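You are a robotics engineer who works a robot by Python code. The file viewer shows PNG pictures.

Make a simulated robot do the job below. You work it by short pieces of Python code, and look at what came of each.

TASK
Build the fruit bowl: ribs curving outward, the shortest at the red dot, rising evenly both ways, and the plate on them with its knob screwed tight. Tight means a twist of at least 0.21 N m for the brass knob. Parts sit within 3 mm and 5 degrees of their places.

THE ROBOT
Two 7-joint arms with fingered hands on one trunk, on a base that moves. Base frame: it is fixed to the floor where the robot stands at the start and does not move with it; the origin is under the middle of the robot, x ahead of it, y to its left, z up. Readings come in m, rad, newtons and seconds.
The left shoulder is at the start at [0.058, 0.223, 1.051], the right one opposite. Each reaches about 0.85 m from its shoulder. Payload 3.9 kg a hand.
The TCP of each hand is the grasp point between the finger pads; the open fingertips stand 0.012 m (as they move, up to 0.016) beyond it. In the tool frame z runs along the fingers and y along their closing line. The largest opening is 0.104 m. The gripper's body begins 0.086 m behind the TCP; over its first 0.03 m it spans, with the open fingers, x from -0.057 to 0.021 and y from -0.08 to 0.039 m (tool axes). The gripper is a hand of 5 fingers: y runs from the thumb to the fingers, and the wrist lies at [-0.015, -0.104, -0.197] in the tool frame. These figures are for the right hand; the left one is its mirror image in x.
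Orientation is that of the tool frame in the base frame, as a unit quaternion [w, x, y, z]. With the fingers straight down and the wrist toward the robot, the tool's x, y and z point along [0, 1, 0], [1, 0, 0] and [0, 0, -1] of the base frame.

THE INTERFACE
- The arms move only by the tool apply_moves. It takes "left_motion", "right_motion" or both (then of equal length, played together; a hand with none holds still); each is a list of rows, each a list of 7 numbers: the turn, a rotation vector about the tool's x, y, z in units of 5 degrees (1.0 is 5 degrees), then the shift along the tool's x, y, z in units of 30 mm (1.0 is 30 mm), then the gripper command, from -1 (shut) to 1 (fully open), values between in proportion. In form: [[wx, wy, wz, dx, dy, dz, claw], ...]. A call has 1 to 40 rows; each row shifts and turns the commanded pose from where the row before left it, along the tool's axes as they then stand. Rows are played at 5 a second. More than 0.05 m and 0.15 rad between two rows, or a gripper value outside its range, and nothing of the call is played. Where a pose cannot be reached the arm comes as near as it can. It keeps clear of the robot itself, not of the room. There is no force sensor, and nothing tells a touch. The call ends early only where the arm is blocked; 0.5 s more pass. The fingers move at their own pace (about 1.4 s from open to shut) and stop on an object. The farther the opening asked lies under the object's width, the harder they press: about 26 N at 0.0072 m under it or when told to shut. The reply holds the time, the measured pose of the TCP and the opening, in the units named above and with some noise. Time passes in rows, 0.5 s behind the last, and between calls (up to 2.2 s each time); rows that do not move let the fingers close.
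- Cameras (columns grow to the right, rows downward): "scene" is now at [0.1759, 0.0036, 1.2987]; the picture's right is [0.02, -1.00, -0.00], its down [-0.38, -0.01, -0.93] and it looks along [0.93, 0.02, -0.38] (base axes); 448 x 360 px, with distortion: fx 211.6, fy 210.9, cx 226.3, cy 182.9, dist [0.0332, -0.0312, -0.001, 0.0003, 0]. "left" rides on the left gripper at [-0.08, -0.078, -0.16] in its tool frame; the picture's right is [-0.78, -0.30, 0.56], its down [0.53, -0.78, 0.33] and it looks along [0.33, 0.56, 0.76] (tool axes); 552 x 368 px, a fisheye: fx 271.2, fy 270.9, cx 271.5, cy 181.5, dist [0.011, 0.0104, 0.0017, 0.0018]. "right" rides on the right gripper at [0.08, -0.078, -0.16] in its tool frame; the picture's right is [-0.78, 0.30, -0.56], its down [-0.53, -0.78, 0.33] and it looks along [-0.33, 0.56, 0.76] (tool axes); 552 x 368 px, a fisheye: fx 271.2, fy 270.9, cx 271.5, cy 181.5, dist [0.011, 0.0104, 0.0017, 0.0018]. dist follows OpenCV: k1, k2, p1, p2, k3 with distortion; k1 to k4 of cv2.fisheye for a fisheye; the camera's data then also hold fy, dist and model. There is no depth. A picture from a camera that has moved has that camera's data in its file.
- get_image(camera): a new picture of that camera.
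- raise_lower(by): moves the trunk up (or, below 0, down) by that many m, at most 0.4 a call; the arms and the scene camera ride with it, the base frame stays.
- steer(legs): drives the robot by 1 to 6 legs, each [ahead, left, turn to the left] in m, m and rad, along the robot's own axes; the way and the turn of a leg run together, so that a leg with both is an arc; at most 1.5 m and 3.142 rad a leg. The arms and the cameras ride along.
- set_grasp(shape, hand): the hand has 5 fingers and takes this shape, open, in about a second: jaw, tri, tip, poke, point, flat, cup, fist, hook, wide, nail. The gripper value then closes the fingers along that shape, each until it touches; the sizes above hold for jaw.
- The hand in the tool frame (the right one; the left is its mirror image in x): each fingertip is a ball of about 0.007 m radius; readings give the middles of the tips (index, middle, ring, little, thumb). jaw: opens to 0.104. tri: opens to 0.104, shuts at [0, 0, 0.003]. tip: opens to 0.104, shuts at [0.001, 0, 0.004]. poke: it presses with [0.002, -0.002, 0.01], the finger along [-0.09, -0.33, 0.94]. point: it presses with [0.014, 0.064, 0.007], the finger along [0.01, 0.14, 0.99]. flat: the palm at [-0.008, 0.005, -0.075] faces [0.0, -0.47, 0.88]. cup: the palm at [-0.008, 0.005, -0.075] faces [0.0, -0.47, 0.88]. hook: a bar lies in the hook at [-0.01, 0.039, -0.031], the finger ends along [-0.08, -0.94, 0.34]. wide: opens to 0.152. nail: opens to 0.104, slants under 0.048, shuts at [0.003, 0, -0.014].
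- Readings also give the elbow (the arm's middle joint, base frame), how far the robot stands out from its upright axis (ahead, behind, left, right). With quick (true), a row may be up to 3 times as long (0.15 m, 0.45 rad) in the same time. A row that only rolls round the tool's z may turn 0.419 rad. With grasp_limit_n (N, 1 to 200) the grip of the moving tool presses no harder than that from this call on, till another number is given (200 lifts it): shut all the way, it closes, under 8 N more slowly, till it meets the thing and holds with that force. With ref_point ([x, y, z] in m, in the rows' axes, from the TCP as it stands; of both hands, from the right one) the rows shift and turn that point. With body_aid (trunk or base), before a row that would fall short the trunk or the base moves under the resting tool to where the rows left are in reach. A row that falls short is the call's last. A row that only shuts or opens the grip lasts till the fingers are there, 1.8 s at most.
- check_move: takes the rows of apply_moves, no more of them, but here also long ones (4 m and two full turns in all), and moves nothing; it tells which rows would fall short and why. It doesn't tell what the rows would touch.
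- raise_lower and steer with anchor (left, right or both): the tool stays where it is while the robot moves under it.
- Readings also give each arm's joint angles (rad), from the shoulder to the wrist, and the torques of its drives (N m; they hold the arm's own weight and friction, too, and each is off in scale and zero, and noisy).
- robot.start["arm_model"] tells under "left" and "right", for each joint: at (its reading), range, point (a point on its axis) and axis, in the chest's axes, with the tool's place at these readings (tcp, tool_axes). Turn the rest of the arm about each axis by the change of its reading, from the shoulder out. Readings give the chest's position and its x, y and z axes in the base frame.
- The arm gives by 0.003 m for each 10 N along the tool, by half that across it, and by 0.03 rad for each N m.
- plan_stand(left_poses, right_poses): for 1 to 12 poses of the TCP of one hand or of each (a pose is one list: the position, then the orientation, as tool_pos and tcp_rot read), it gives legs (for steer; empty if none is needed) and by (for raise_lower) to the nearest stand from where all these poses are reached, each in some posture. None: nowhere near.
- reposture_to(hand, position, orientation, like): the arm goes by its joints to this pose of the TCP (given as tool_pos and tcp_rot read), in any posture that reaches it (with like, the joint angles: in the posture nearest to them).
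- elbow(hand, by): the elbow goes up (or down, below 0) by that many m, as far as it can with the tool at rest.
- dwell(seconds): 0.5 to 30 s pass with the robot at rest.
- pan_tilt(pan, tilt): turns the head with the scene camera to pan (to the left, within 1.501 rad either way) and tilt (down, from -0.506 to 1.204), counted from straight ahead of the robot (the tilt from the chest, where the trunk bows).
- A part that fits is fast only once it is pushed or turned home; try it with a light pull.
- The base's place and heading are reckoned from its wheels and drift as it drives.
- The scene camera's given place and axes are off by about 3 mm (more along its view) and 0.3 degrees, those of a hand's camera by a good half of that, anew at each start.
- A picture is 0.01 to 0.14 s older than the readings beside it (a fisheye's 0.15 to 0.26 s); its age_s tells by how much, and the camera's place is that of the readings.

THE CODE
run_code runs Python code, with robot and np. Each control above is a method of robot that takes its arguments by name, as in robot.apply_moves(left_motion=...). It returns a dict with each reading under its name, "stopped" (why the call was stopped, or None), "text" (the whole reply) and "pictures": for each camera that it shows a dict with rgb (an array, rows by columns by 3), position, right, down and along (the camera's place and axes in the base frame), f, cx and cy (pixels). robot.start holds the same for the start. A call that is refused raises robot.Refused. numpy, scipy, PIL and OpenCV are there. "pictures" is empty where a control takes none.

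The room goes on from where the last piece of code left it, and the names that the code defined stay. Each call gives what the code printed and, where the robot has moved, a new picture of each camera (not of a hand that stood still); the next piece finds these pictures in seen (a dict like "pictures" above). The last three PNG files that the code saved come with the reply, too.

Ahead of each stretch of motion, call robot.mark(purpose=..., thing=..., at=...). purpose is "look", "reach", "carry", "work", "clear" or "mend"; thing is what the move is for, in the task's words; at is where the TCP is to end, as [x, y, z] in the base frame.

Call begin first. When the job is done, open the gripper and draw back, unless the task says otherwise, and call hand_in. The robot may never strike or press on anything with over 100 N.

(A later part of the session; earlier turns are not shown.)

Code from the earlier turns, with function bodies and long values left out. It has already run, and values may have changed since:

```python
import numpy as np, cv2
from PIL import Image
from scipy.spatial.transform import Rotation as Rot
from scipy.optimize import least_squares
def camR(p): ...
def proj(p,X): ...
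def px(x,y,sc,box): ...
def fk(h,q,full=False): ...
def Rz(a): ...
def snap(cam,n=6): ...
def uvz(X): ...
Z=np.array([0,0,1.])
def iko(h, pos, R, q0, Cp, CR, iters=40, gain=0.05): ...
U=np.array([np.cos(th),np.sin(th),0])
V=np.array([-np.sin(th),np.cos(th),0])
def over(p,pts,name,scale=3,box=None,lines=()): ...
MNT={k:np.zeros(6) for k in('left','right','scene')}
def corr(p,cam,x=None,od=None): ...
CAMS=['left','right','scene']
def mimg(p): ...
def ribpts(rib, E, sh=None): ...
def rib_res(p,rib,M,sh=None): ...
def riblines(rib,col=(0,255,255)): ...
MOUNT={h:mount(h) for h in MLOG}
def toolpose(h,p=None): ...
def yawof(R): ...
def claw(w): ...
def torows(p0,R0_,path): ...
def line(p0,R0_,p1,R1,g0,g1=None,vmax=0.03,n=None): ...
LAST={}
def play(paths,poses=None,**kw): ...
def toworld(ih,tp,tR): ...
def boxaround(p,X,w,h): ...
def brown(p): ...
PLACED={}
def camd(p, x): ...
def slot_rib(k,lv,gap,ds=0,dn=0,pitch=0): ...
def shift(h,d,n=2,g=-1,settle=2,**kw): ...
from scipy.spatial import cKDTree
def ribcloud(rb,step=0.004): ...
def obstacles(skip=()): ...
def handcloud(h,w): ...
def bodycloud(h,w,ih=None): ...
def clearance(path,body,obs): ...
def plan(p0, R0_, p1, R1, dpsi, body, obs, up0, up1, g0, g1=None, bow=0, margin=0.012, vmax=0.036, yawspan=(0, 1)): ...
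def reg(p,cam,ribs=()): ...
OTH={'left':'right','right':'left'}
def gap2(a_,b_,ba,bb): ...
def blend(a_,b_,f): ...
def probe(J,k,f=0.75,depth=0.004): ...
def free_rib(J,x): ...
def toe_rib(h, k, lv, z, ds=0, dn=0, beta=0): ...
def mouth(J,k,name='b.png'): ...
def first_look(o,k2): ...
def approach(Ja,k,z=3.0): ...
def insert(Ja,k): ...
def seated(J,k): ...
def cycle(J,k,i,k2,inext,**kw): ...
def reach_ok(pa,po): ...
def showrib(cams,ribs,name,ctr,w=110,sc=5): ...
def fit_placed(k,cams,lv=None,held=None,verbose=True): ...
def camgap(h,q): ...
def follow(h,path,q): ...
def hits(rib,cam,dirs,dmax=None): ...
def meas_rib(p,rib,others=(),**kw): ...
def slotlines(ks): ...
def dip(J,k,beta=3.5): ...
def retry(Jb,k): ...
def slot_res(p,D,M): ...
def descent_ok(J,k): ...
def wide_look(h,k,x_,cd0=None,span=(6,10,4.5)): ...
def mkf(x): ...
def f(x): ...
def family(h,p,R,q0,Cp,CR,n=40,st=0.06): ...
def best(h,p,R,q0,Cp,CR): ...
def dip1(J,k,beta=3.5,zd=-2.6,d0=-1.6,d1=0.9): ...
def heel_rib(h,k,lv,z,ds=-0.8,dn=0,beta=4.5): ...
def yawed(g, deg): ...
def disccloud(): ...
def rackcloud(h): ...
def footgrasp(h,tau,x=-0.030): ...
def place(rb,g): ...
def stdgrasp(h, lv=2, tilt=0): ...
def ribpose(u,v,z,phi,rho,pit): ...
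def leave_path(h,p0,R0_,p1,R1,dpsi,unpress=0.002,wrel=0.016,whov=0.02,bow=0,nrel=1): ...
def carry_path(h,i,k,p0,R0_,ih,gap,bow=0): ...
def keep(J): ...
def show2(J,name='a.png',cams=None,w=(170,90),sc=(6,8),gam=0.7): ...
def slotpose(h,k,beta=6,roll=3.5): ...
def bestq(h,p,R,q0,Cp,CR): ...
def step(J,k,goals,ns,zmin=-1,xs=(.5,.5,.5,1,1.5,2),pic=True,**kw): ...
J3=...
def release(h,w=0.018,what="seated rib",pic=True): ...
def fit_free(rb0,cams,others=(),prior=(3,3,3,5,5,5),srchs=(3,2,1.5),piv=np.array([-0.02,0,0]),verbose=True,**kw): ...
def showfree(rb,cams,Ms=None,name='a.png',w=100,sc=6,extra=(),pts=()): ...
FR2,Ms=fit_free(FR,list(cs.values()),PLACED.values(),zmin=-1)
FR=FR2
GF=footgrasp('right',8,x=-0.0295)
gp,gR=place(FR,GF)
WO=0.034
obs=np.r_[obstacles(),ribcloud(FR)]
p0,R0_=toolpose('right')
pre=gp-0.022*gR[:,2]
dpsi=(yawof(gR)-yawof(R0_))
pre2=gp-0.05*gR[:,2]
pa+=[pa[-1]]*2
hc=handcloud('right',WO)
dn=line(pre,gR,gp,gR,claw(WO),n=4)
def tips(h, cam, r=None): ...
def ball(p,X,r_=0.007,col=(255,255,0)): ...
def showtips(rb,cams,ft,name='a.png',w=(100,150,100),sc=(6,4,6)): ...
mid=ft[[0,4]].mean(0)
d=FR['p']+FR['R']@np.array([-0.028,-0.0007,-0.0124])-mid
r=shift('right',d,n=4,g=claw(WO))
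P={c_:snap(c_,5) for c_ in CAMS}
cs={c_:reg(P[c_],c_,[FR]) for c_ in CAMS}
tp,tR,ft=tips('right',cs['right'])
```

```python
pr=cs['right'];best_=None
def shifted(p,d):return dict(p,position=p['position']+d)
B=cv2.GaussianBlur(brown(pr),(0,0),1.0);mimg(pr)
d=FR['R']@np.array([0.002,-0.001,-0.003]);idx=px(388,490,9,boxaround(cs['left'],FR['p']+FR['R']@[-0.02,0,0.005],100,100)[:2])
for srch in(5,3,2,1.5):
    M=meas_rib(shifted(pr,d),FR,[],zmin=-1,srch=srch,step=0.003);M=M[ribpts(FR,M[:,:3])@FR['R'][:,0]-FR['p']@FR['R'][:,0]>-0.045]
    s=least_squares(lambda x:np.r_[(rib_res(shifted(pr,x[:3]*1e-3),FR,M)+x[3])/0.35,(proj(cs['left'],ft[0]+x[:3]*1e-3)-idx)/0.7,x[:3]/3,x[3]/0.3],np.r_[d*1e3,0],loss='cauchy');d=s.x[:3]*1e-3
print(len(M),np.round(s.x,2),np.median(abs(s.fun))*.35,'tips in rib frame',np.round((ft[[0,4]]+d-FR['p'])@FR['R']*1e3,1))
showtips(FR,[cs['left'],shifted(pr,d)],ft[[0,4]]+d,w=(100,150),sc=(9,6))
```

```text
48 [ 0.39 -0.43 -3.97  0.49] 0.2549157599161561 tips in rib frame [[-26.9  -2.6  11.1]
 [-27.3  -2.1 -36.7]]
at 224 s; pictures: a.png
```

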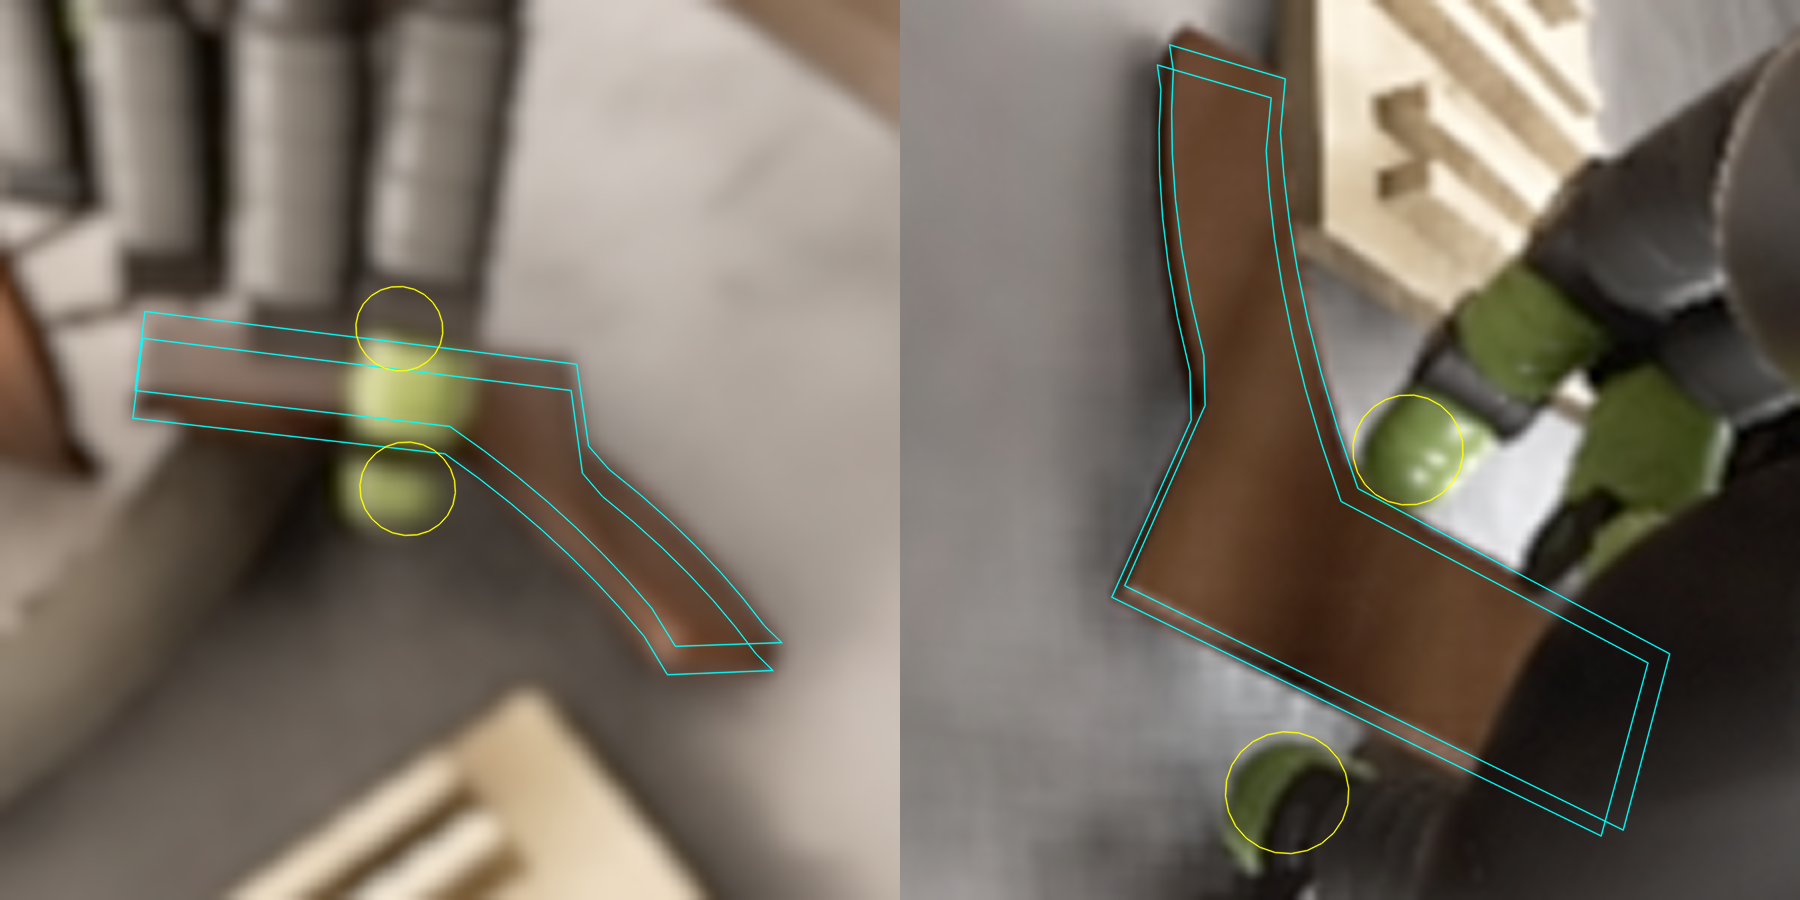

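```python
p0,R0_=toolpose('right');q=p0+FR['R']@[-0.0008,0.0012,0.0003]
rows=torows(p0,R0_,[(q,R0_,claw(WO))])+[[0,0,0,0,0,0,-1]]
r=robot.apply_moves(right_motion=rows,grasp_limit_n=8);LAST['r']=r;print(r['clock'],r['right_width'],r['right_fingertips'])
P={c_:snap(c_,5) for c_ in CAMS};cs['left']=camd(corr(P['left'],'left'),J3['cd']['left']);cs['right']=shifted(corr(P['right'],'right'),d)
tp,tR,ft=tips('right',cs['right']);print('tips in rib frame',np.round((ft[[0,4]]-FR['p'])@FR['R']*1e3,1))
showtips(FR,[cs['left'],cs['right']],ft[[0,4]],w=(100,150),sc=(9,6))
```

```text
225.9 0.0226 [[0.0009, 0.0181, 0.0041], [-0.0083, -0.0028, -0.0526], [-0.0247, -0.0069, -0.0606], [-0.0358, -0.0083, -0.0676], [0.0003, -0.018, 0.0039]]
tips in rib frame [[-25.7  -4.3   4.6]
 [-26.4  -4.2 -31.5]]
at 226 s; pictures: scene, right, a.png
```

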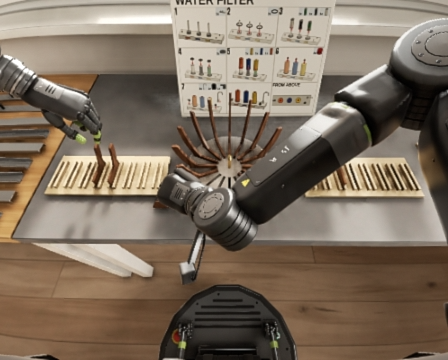

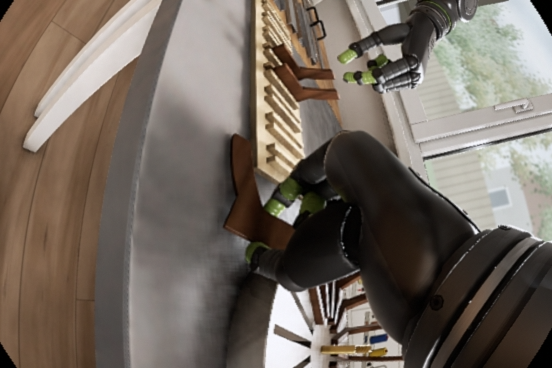

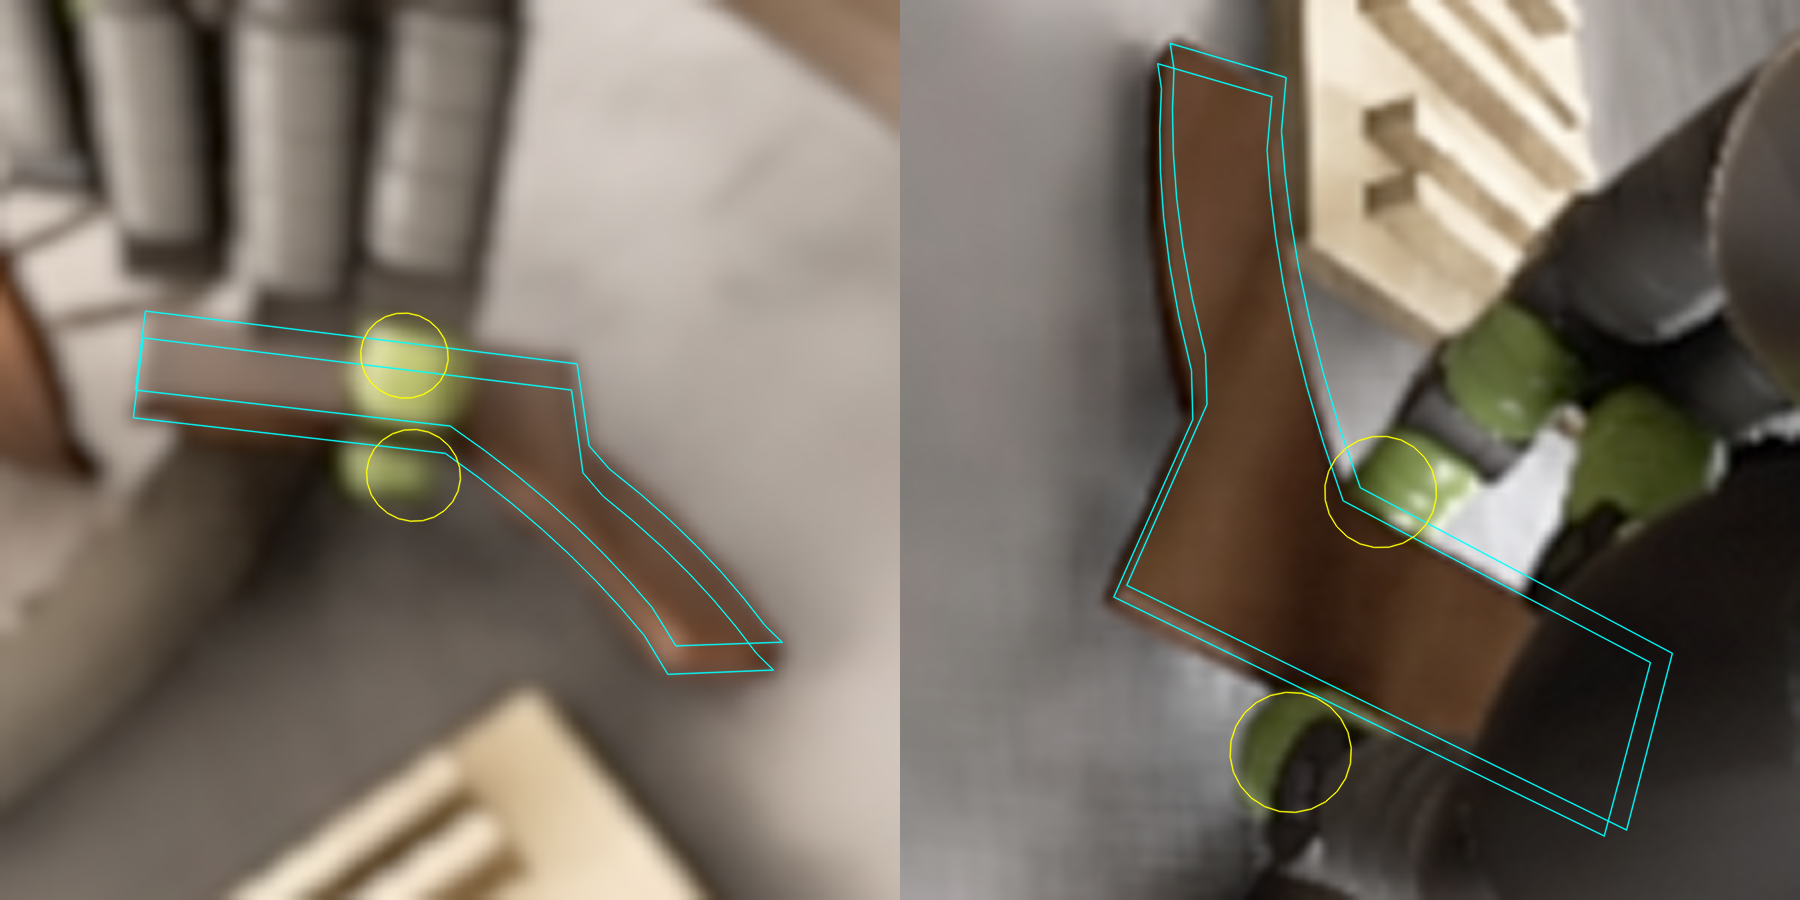

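```python
p0,R0_=toolpose('right');IHF=dict(lv=2,p=tR.T@(FR['p']-tp),R=tR.T@FR['R'])
robot.mark(purpose="mend",thing="fallen rib of level 2",at=(p0-0.025*R0_[:,2]).tolist())
r=shift('right',-0.024*R0_[:,2]+0.003*V,n=4);print(r['right_fingertips'][0],r['right_fingertips'][4])
def fit_held(h,ih,P=None,prior=(3,3,3,5,5,5),srchs=(5,3,2,1.5),keepf=None,cams=None,name='a.png',cd=None):
    # in-hand pose from the own camera, others free to shift by a few mm
    P=P or {c_:snap(c_,4) for c_ in CAMS};cams=cams or [h,OTH[h]];base=[corr(P[c_],c_) for c_ in cams];tp,tR=toolpose(h,P[h]);rb0=toworld(ih,tp,tR);piv=np.array([-0.028,0,-0.012])
    for p in base:mimg(p);brown(p)
    def mk(x):
        Q=rb0['R']@Rot.from_rotvec(np.radians(x[3:6])).as_matrix();return dict(lv=rb0['lv'],p=rb0['p']+rb0['R']@(piv+x[:3]*1e-3)-Q@piv,R=Q)
    n=len(cams);cam=lambda x,i:base[0] if i==0 else shifted(base[i],x[6+n+3*(i-1):9+n+3*(i-1)]*1e-3)
    x=np.zeros(6+n+3*(n-1))
    for srch in srchs:
        Ms=[meas_rib(cam(x,i),mk(x),[],srch=srch,step=0.003,zmin=-1) for i in range(n)]
        s=least_squares(lambda x:np.concatenate([(rib_res(cam(x,i),mk(x),M)+x[6+i])/0.35 for i,M in enumerate(Ms) if len(M)]+[x[:6]/prior,x[6:6+n]/0.25,x[6+n:]/2.5]),x,loss='cauchy');x=s.x
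    print('shift',np.round(x[:3],1),'turn',np.round(x[3:6],1),'bias',np.round(x[6:6+n],2),'cam shifts',np.round(x[6+n:].reshape(-1,3)@np.c_[U,V,Z],1),[len(M) for M in Ms],'med %.2f'%(np.median(abs(s.fun))*0.35))
    rb=mk(x);cs_=[cam(x,i) for i in range(n)];showfree(rb,cs_,Ms,name,w=150,sc=6 if n==2 else 4)
    return dict(rib=rb,ih=dict(lv=rb['lv'],p=tR.T@(rb['p']-tp),R=tR.T@rb['R']),tp=tp,tR=tR,cams=dict(zip(cams,cs_)),P=P)
H1=fit_held('right',IHF)
print('tips in rib frame',np.round((np.array(r['right_fingertips'])[[0,4]]-H1['ih']['p'])@H1['ih']['R']*1e3,1))
```

```text
right at [-99.6 107.9 824.4] off mm [-1.26  0.33  1.47] deg [-0.03 -0.02  0.08] w 0.0226
[0.0009, 0.0181, 0.0041] [0.0003, -0.018, 0.0039]
shift [-0.  -5.4  0.4] turn [0.7 1.2 0.9] bias [0.79 0.11] cam shifts [[3.2 1.3 2.3]] [60, 66] med 0.16
tips in rib frame [[-26.    1.3   4.3]
 [-25.9   1.  -31.8]]
at 227 s; pictures: scene, right, a.png
```

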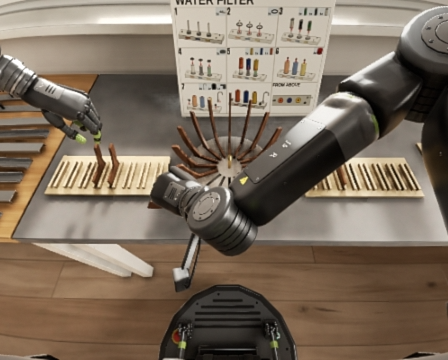

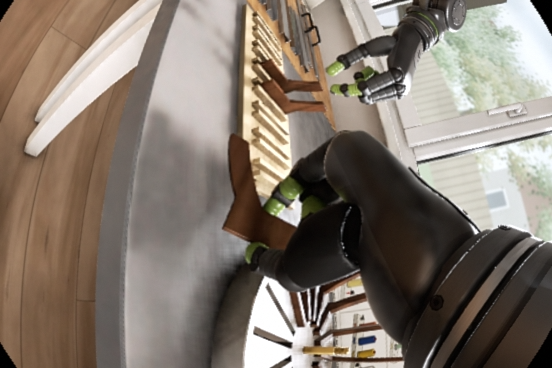

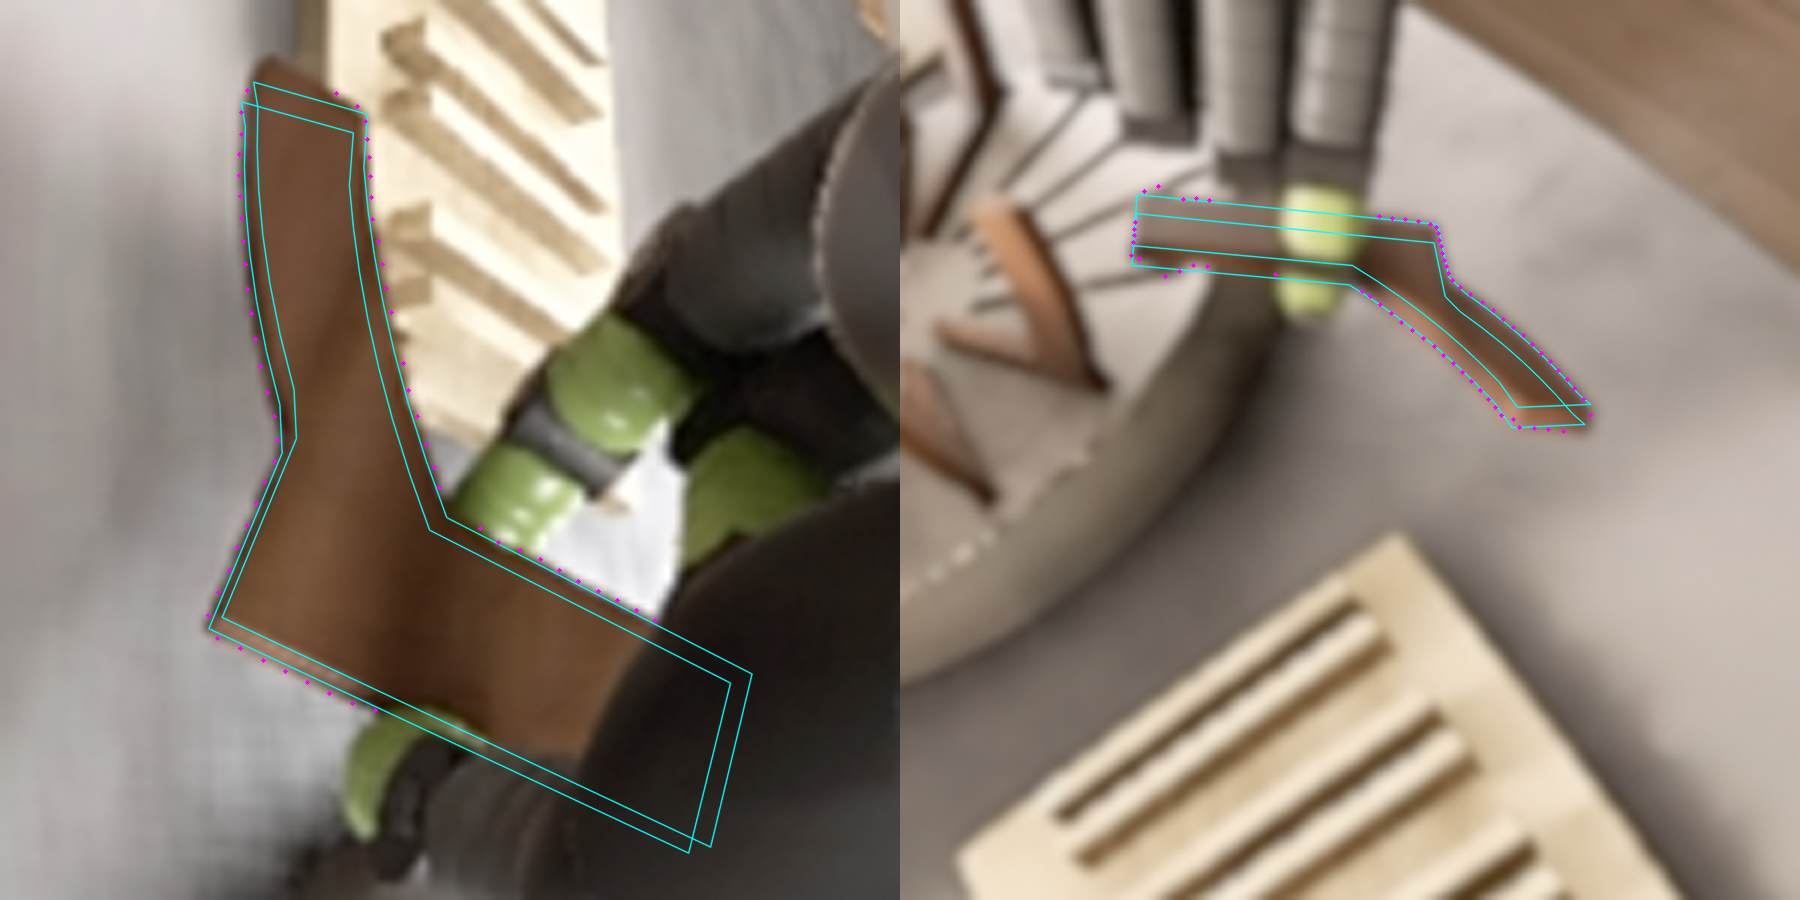

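```python
r=LAST['r'];Cp=np.array(r['chest position']);CR=np.array(r['chest axes']).T
ihf=dict(H1['ih']);ihf['p']=ihf['p']+ihf['R']@[0,0.002,0]
GFm=(-ihf['R'].T@ihf['p'],ihf['R'].T)
qR=r['right_joint angles'];qL=[2.0,0.9,-1.8,1.8,2.0,-1.4,1.5]
obs=np.r_[obstacles(),disccloud(),rackcloud('left')];T_=cKDTree(obs)
def armcloud(h,q):
    pts=Cp+fk(h,q,True)[2]@CR.T;A,B=pts[3],pts[5];return np.array([np.r_[A+(B-A)*s,0.06] for s in np.linspace(0,1,6)])
def clr(c_):return (T_.query(c_[:,:3])[0]-c_[:,3]-0.0025).min()
def cloudw(p,R,c_):return np.c_[p+c_[:,:3]@R.T,c_[:,3]]
res=[];hr=handcloud('right',0.025);hl=handcloud('left',0.025)
for u in(-0.09,-0.03):
  for v in(0.16,0.22):
    for z in(0.90,0.94):
      for phi in(95,110,125):
        for rho in(35,50,65):
          for pit in(15,35,55):
            rb=ribpose(u,v,z,phi,rho,pit);A=place(rb,GFm);B=place(rb,stdgrasp('left'))
            c1,c2=clr(cloudw(*A,hr)),clr(cloudw(*B,hl))
            if min(c1,c2)<0.025:continue
            a=iko('right',*A,qR,Cp,CR,iters=22);b=iko('left',*B,qL,Cp,CR,iters=22)
            if a[1]<0.002 and b[1]<0.002:res.append((min(a[2],b[2]),u,v,z,phi,rho,pit,c1,c2,np.degrees(Rot.from_matrix(rb['R']@H1['rib']['R'].T).magnitude()),np.degrees(Rot.from_matrix(rb['R']@slot_rib(2,2,0)['R'].T).magnitude()),a,b))
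res.sort(key=lambda x:-x[0])
for x in res[:25]:print(np.round(x[:11],2),'R',np.round(x[11][0],1),round(x[11][2],2),'L',np.round(x[12][0],1),round(x[12][2],2))
rb=ribpose(0,0,0.9,90,0,0);print('hands apart',gap2([(*place(rb,GFm),0)],[(*place(rb,stdgrasp('left')),0)],hr,hl))
```

```text
[  0.61  -0.03   0.16   0.94 110.    65.    55.     0.04   0.08  17.53  76.75] R [ 2.3  0.2 -2.   1.9  1.3 -0.4  0.6] 0.61 L [ 1.9  1.3 -1.7  1.9  2.2 -1.1  1.6] 0.62
[  0.6   -0.03   0.16   0.94 125.    65.    35.     0.03   0.08  22.71  70.77] R [ 2.2  0.3 -1.9  1.9  1.  -0.4  0.9] 0.6 L [ 2.   1.2 -1.7  1.8  2.2 -1.3  1.7] 0.67
[  0.59  -0.03   0.22   0.94 125.    50.    35.     0.06   0.09  26.23  58.6 ] R [ 1.9  0.2 -1.8  1.9  0.4 -0.6  1.2] 0.59 L [ 2.1  1.3 -1.7  1.9  2.  -1.3  1.6] 0.61
[  0.58  -0.03   0.22   0.9  125.    50.    35.     0.03   0.05  26.23  58.6 ] R [ 1.8  0.2 -1.8  1.9  0.2 -0.6  1.2] 0.6 L [ 2.   1.3 -1.7  1.9  2.  -1.2  1.6] 0.58
[  0.55  -0.09   0.22   0.94 125.    65.    35.     0.08   0.11  22.71  70.77] R [ 2.1  0.2 -1.7  2.   0.9 -0.7  1.1] 0.55 L [ 2.   1.4 -1.7  1.9  2.2 -1.4  1.6] 0.57
[  0.55  -0.03   0.22   0.94 125.    65.    35.     0.06   0.07  22.71  70.77] R [ 2.1  0.1 -1.8  1.8  1.  -0.5  0.9] 0.55 L [ 2.   1.3 -1.7  1.7  2.2 -1.4  1.5] 0.59
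[  0.55  -0.09   0.22   0.9  125.    65.    35.     0.06   0.07  22.71  70.77] R [ 2.   0.1 -1.8  2.   0.7 -0.7  1.1] 0.55 L [ 2.   1.5 -1.8  2.   2.2 -1.3  1.5] 0.55
[  0.54  -0.03   0.22   0.9  125.    65.    35.     0.03   0.04  22.71  70.77] R [ 2.   0.1 -1.9  1.8  0.9 -0.5  1. ] 0.54 L [ 1.9  1.3 -1.7  1.7  2.2 -1.3  1.5] 0.68
[  0.54  -0.03   0.22   0.94 110.    50.    55.     0.06   0.08  17.85  68.4 ] R [ 2.1  0.1 -1.8  1.9  0.6 -0.7  1. ] 0.54 L [ 2.   1.5 -1.7  1.9  2.1 -1.1  1.4] 0.58
[ 0.54 -0.03  0.16  0.94 95.   65.   55.    0.04  0.07 13.59 76.03] R [ 2.1  0.2 -1.8  2.   1.  -0.8  1. ] 0.55 L [ 1.9  1.1 -1.7  1.7  2.3 -1.3  1.3] 0.54
[  0.53  -0.03   0.22   0.9  110.    50.    55.     0.04   0.04  17.85  68.4 ] R [ 2.   0.1 -1.8  1.9  0.5 -0.7  1. ] 0.53 L [ 1.9  1.5 -1.7  1.9  2.1 -1.   1.4] 0.57
[  0.52  -0.03   0.22   0.9  110.    50.    35.     0.04   0.05  23.76  58.74] R [ 1.8  0.1 -1.8  2.   0.2 -1.   1.4] 0.52 L [ 2.   1.2 -1.7  1.8  2.1 -1.3  1.3] 0.67
[  0.51  -0.03   0.22   0.94 110.    50.    35.     0.06   0.08  23.76  58.74] R [ 1.9  0.1 -1.7  2.   0.4 -1.   1.3] 0.51 L [ 2.   1.2 -1.7  1.7  2.1 -1.4  1.3] 0.59
[  0.51  -0.03   0.22   0.9  110.    65.    35.     0.04   0.03  21.76  69.77] R [ 1.9  0.1 -1.8  1.9  0.7 -0.9  1.2] 0.51 L [ 1.9  1.1 -1.7  1.5  2.2 -1.5  1.2] 0.52
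[  0.51  -0.03   0.22   0.9  125.    50.    15.     0.03   0.05  35.1   51.69] R [ 1.7  0.2 -1.8  2.   0.1 -1.   1.5] 0.51 L [ 2.1  1.1 -1.8  1.7  2.  -1.5  1.4] 0.51
[  0.5   -0.09   0.22   0.94 110.    65.    55.     0.08   0.1   17.53  76.75] R [ 2.2  0.1 -1.8  1.9  1.1 -0.7  0.9] 0.5 L [ 2.   1.5 -1.7  2.   2.3 -1.3  1.5] 0.52
[  0.49  -0.03   0.16   0.94 110.    65.    35.     0.04   0.08  21.76  69.77] R [ 2.   0.3 -1.8  2.   0.8 -0.8  1.2] 0.49 L [ 2.   1.  -1.7  1.6  2.3 -1.5  1.4] 0.55
[  0.48  -0.03   0.22   0.94 110.    65.    55.     0.06   0.07  17.53  76.75] R [ 2.2  0.1 -1.9  1.7  1.3 -0.5  0.6] 0.48 L [ 1.9  1.4 -1.7  1.8  2.3 -1.3  1.5] 0.58
[  0.48  -0.03   0.22   0.9  110.    35.    35.     0.03   0.06  33.17  49.62] R [ 1.7  0.1 -1.9  2.  -0.2 -1.2  1.4] 0.48 L [ 2.   1.3 -1.7  2.   1.9 -1.2  1.3] 0.54
[  0.48  -0.09   0.22   0.9  110.    65.    55.     0.06   0.06  17.53  76.75] R [ 2.1  0.1 -1.8  1.9  0.9 -0.7  0.9] 0.48 L [ 1.9  1.5 -1.8  2.   2.2 -1.2  1.4] 0.52
[  0.47  -0.03   0.22   0.9  110.    65.    55.     0.04   0.03  17.53  76.75] R [ 2.1  0.1 -1.9  1.7  1.1 -0.5  0.8] 0.47 L [ 1.8  1.4 -1.7  1.8  2.3 -1.2  1.4] 0.6
[  0.47  -0.09   0.22   0.94 110.    65.    35.     0.08   0.09  21.76  69.77] R [ 2.   0.1 -1.7  2.   0.7 -1.   1.3] 0.48 L [ 2.   1.3 -1.7  1.8  2.3 -1.5  1.3] 0.47
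[  0.47  -0.09   0.22   0.9  110.    65.    35.     0.06   0.06  21.76  69.77] R [ 1.9  0.1 -1.7  2.   0.6 -1.1  1.3] 0.47 L [ 1.9  1.3 -1.7  1.8  2.2 -1.5  1.3] 0.55
[  0.47  -0.03   0.16   0.94 110.    50.    55.     0.04   0.08  17.85  68.4 ] R [ 2.1  0.3 -1.9  2.   0.6 -0.6  1. ] 0.47 L [ 2.   1.4 -1.7  2.   2.  -1.   1.6] 0.47
[  0.47  -0.03   0.22   0.94 125.    35.    15.     0.05   0.1   44.27  38.03] R [ 1.6  0.2 -1.8  2.  -0.3 -1.   1.6] 0.47 L [ 2.2  1.1 -1.8  1.9  1.8 -1.5  1.5] 0.48
hands apart [0.0268]
at 227 s; pictures: none, as the robot has not moved
```

```python
HR=ribpose(-0.03,0.22,0.91,120,48,35);A=place(HR,GFm);B=place(HR,stdgrasp('left'));preL=B[0]-0.032*B[1][:,2]
po={h:toolpose(h) for h in('left','right')}
bodyR=bodycloud('right',0.023,ihf);WL=0.024
pr_=plan(*po['right'],A[0],A[1],yawof(A[1])-yawof(po['right'][1]),bodyR,obstacles(),0.02,0,-1.0,margin=0.02,vmax=0.022)
pl_=plan(*po['left'],preL,B[1],yawof(B[1])-yawof(po['left'][1]),handcloud('left',WL),obstacles(),0.035,0,claw(0.02),claw(WL),margin=0.02)
n=max(len(pr_),len(pl_))+2;pa={'right':pr_+[pr_[-1]]*(n-len(pr_)),'left':pl_+[pl_[-1]]*(n-len(pl_))}
print(len(pr_),len(pl_),'R clear',np.round(clearance(pr_,bodyR,obs)*1e3),'L clear',np.round(clearance(pl_,handcloud('left',WL),obs)*1e3))
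print('apart',np.round(gap2(pa['right'],pa['left'],bodyR,handcloud('left',WL))*1e3))
print(np.round([uvz(p) for p,_,_ in pr_[::3]],3),np.round([uvz(p) for p,_,_ in pl_[::4]],3))
print([l for l in robot.check_move(**{x+'_motion':torows(*po[x],pa[x]) for x in pa})['text'].split('\n') if 'fingertips' not in l])
```

```text
11 27 R clear [10. 10. 13. 26. 32. 29. 27. 33. 38. 39. 39.] L clear [25. 46. 49. 50. 50. 51. 51. 52. 52. 53. 54. 55. 56. 56. 57. 59. 60. 61. 62. 64. 65. 67. 69. 70. 72. 73. 74.]
apart [181. 184. 175. 161. 143. 125. 106.  88.  69.  57.  51.  48.  44.  40.  36.  32.  28.  25.  22.  20.  18.  17.  17.  17.  17.  18.  18.  18.  18.]
[[-0.1    0.108  0.83 ]
 [-0.093  0.114  0.884]
 [-0.057  0.151  0.916]
 [-0.018  0.19   0.915]] [[ 0.027  0.329  0.883]
 [ 0.02   0.323  0.913]
 [ 0.012  0.315  0.919]
 [ 0.004  0.308  0.925]
 [-0.004  0.3    0.931]
 [-0.012  0.293  0.937]
 [-0.02   0.285  0.942]]
['every row is in reach']
at 227 s; pictures: scene
```

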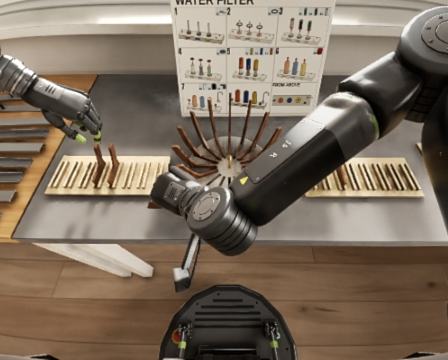

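```python
pr_=plan(*po['right'],A[0],A[1],yawof(A[1])-yawof(po['right'][1]),bodyR,obstacles(),0.02,0,-1.0,margin=0.02,vmax=0.012)
n=max(len(pr_),len(pl_))+2;pa={'right':pr_+[pr_[-1]]*(n-len(pr_)),'left':pl_+[pl_[-1]]*(n-len(pl_))}
pb={'right':pa['right']+[pa['right'][-1]]*3,'left':pa['left']+line(preL,B[1],B[0],B[1],claw(WL),n=3)}
t_=robot.check_move(**{x+'_motion':torows(*po[x],pb[x]) for x in pb})['text'];print(len(pr_),t_.split('\n')[0])
if 'every row' in t_:
    robot.mark(purpose="mend",thing="fallen rib of level 2, passed to the left hand",at=A[0].tolist())
    r=play(pa,po);print(r['right_joint angles'],r['left_joint angles'],r['right_fingertips'][0],r['right_fingertips'][4],r['left_fingertips'][0],r['left_fingertips'][4])
    H2=fit_held('right',ihf,cams=['right','left','scene'],prior=(1.5,2.5,1.5,4,4,4))
```

```text
19 every row is in reach
right at [-12.5 196.6 915.6] off mm [1.56 2.15 0.63] deg [ 0.01 -0.26  0.25] w 0.0226
left at [-21.3 282.9 943.4] off mm [ 0.39 -0.79 -0.43] deg [ 0.05  0.29 -0.06] w 0.0246
[1.812, 0.209, -1.758, 1.974, 0.211, -0.768, 1.25] [2.372, 1.295, -2.087, 1.817, 2.091, -1.279, 1.379] [0.0002, 0.0186, 0.0042] [0.0008, -0.0183, 0.0029] [0.0005, 0.0191, 0.0048] [0.0001, -0.0198, 0.0031]
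shift [ 0.4  0.8 -0.7] turn [ 0.6 -1.9 -1.2] bias [0.48 0.41 0.04] cam shifts [[2.1 4.1 3.8]
 [2.2 1.  1. ]] [50, 70, 49] med 0.15
at 234 s; pictures: scene, right, left, a.png
```

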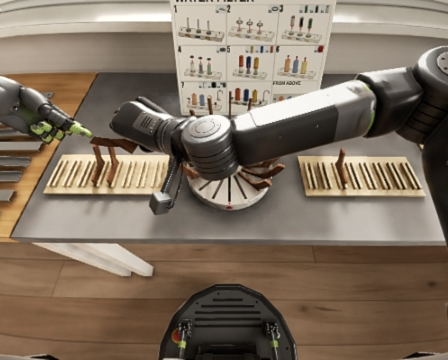

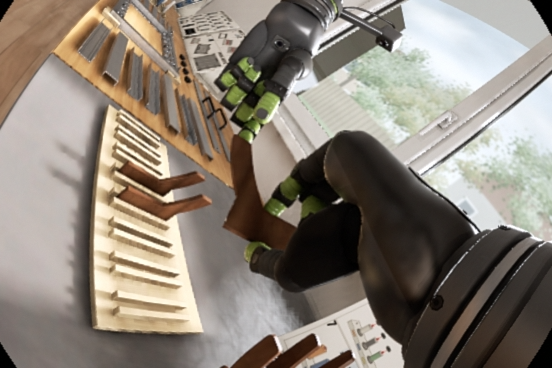

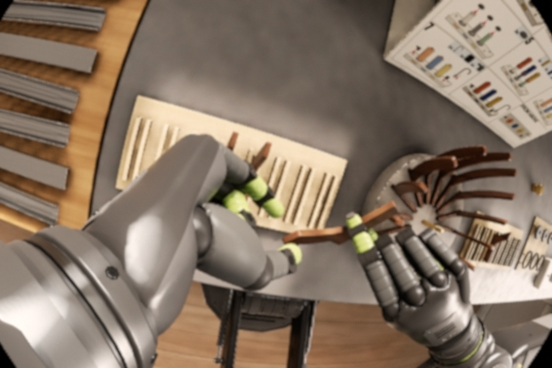

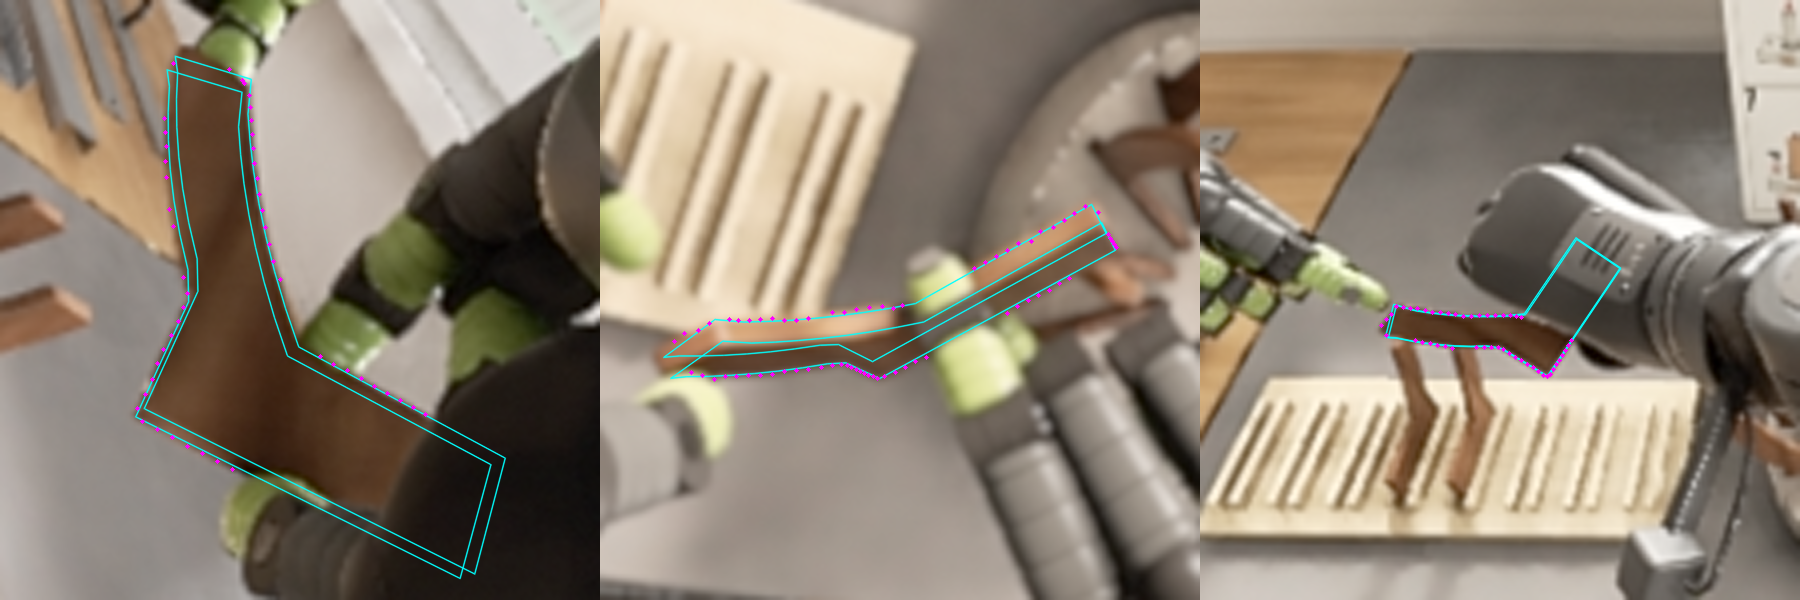

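```python
tpL,tRL,ftL=tips('left',H2['cams']['left']);rb=H2['rib']
print('left tips in rib frame',np.round((ftL[[0,4]]-rb['p'])@rb['R']*1e3,1),np.round(np.degrees(Rot.from_matrix(tRL.T@place(rb,stdgrasp('left'))[1]).as_rotvec()),1))
def showat(rb,cams,ft,X,name='a.png',w=60,sc=10):
    Image.fromarray(np.hstack([over(dict(p,rgb=255*(np.clip(p['rgb'],0,255)/255)**0.7),[],None,sc,boxaround(p,X,w,w),riblines(rb)+[ball(p,x_) for x_ in ft]) for p in cams])).save(name)
showat(rb,list(H2['cams'].values()),ftL[[0,4]],ftL[[0,4]].mean(0)-0.008*rb['R'][:,2])
```

```text
left tips in rib frame [[ 14.  -18.2  69. ]
 [ 12.6  20.7  70.5]] [0.3 1.5 1.5]
at 234 s; pictures: a.png
```

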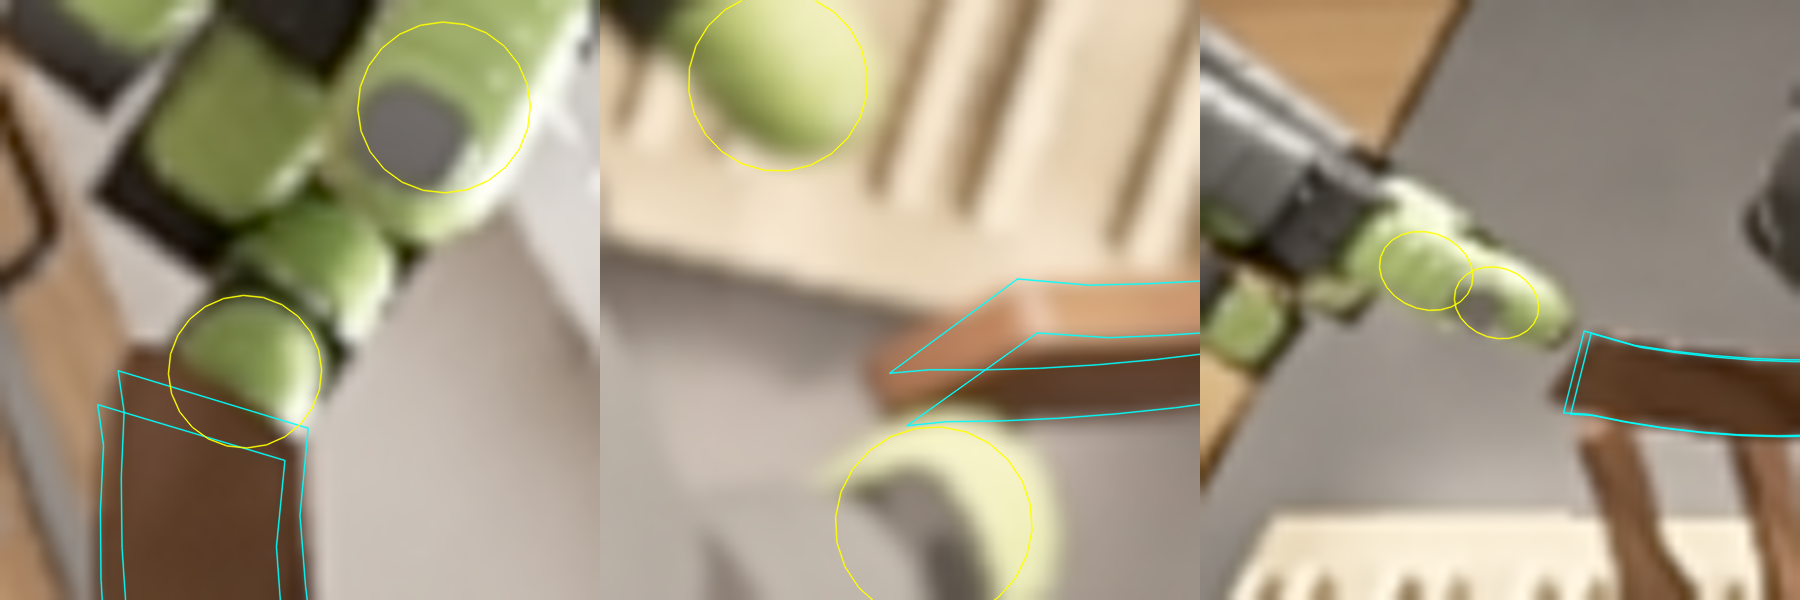

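```python
gp,gR=place(rb,stdgrasp('left'));gp=gp+rb['R']@[0.0005,0.0,0.001]
p0,R0_=toolpose('left');p1=p0+gp-tpL;R1=gR@tRL.T@R0_
robot.mark(purpose="mend",thing="fallen rib of level 2, passed to the left hand",at=p1.tolist())
pa=line(p0,R0_,p1,R1,claw(WL),claw(0.018),n=4);r=play({'left':pa+[pa[-1]]*2},{'left':(p0,R0_)})
H3=fit_held('right',H2['ih'],cams=['right','left','scene'],prior=(1,1,1,2,2,2),name='b.png')
tpL,tRL,ftL=tips('left',H3['cams']['left']);rb=H3['rib']
print('left tips in rib frame',np.round((ftL[[0,4]]-rb['p'])@rb['R']*1e3,1),np.round(np.degrees(Rot.from_matrix(tRL.T@place(rb,stdgrasp('left'))[1]).as_rotvec()),1))
showat(rb,list(H3['cams'].values()),ftL[[0,4]],ftL[[0,4]].mean(0))
```

```text
left at [-30.  258.9 921.4] off mm [-1.25  1.8  -2.4 ] deg [ 0.1  -0.22  0.28] w 0.0192
shift [-0.1  0.1 -0. ] turn [0.1 0.4 0. ] bias [0.45 0.39 0.01] cam shifts [[1.8 1.  4.1]
 [0.9 0.1 3.4]] [41, 59, 32] med 0.15
left tips in rib frame [[ 13.9 -15.6  34.3]
 [ 14.5  16.2  34.4]] [ 0.4 -0.1 -0. ]
at 236 s; pictures: scene, left, b.png, a.png
```

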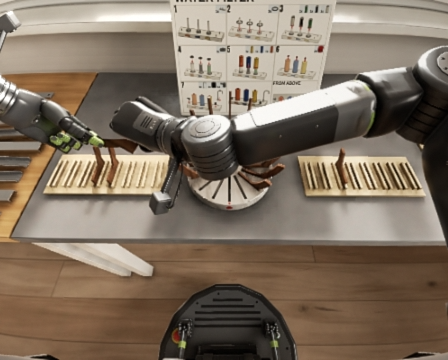

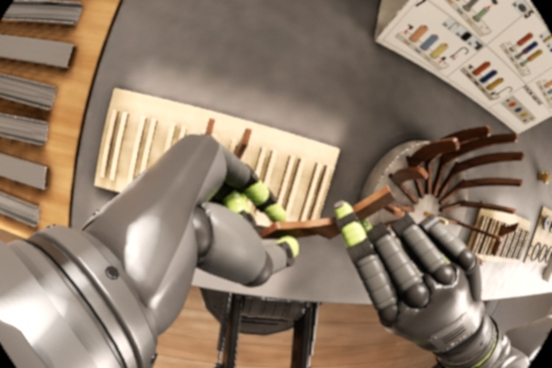

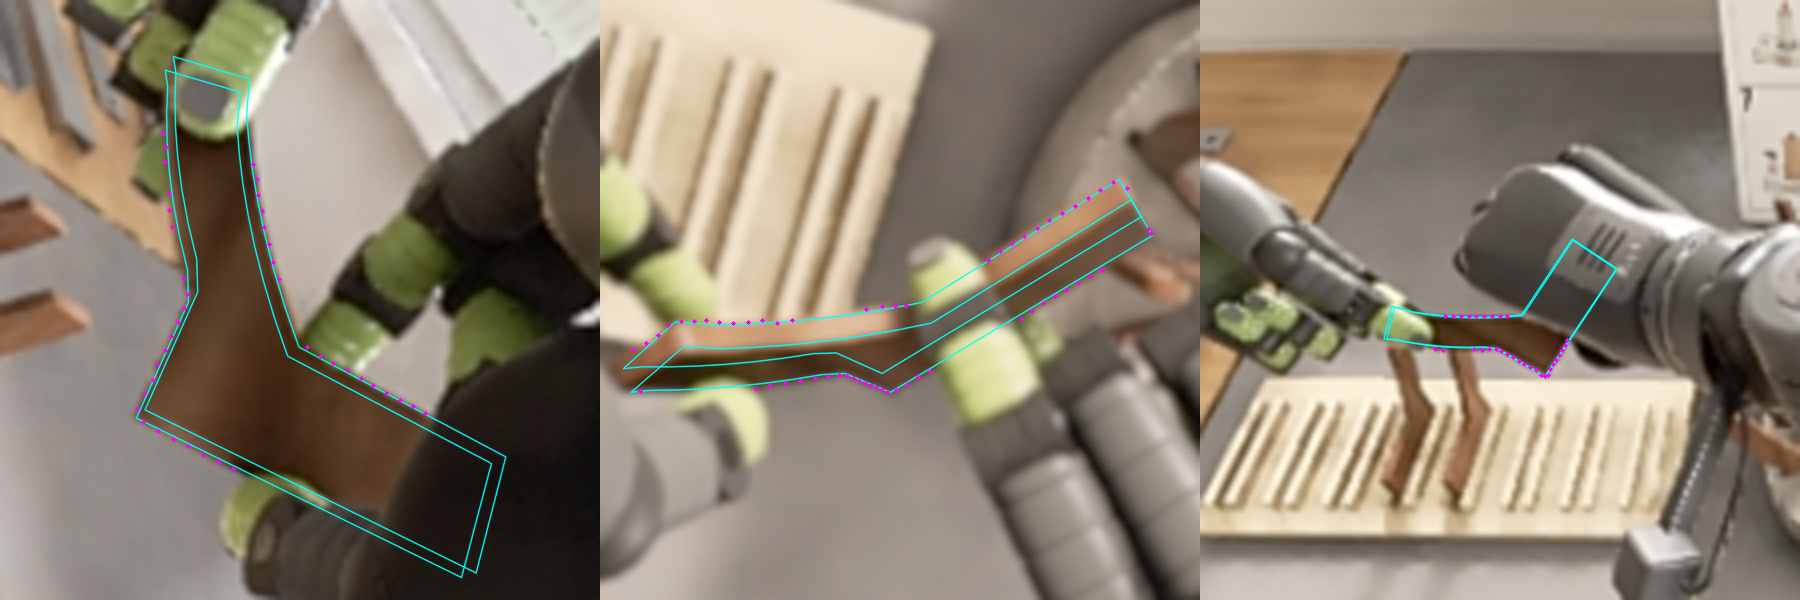

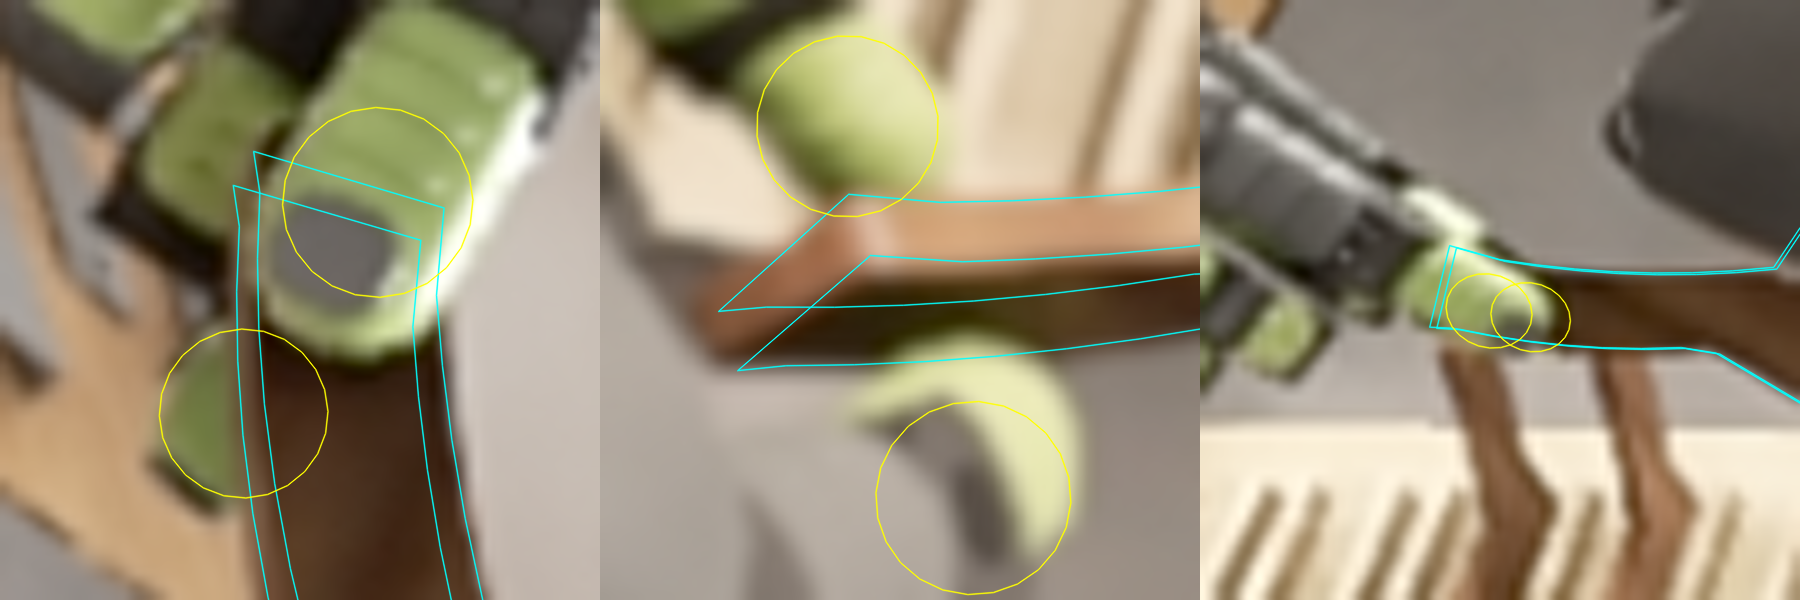

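```python
r=robot.apply_moves(left_motion=[[0,0,0,0,0,0,-1]],grasp_limit_n=15);LAST['r']=r;print(r['clock'],r['left_width'],r['left_fingertips'][0],r['left_fingertips'][4],r['right_width'],r['right_fingertips'][0],r['right_fingertips'][4])
H4=fit_held('right',H3['ih'],cams=['right','left','scene'],prior=(1,1,1,3,3,3),name='b.png')
tpL,tRL,ftL=tips('left',H4['cams']['left']);rb=H4['rib']
print('left tips in rib frame',np.round((ftL[[0,4]]-rb['p'])@rb['R']*1e3,1),np.round(np.degrees(Rot.from_matrix(tRL.T@place(rb,stdgrasp('left'))[1]).as_rotvec()),1))
showat(rb,list(H4['cams'].values()),ftL[[0,4]],ftL[[0,4]].mean(0))
```

```text
237.1 0.0038 [-0.0036, 0.0078, 0.004] [-0.0009, -0.0071, 0.002] 0.0239 [0.0, 0.0174, 0.0037] [0.0003, -0.0188, 0.0017]
shift [ 0.1  0.1 -0.2] turn [-0.7  0.9 -4.8] bias [0.34 0.55 0.04] cam shifts [[1.5 0.5 3.8]
 [1.1 0.3 2.1]] [37, 56, 32] med 0.10
left tips in rib frame [[10.7 -6.6 34.4]
 [12.1  8.5 36.5]] [-0.3 -1.   4.9]
at 237 s; pictures: scene, left, b.png, a.png
```

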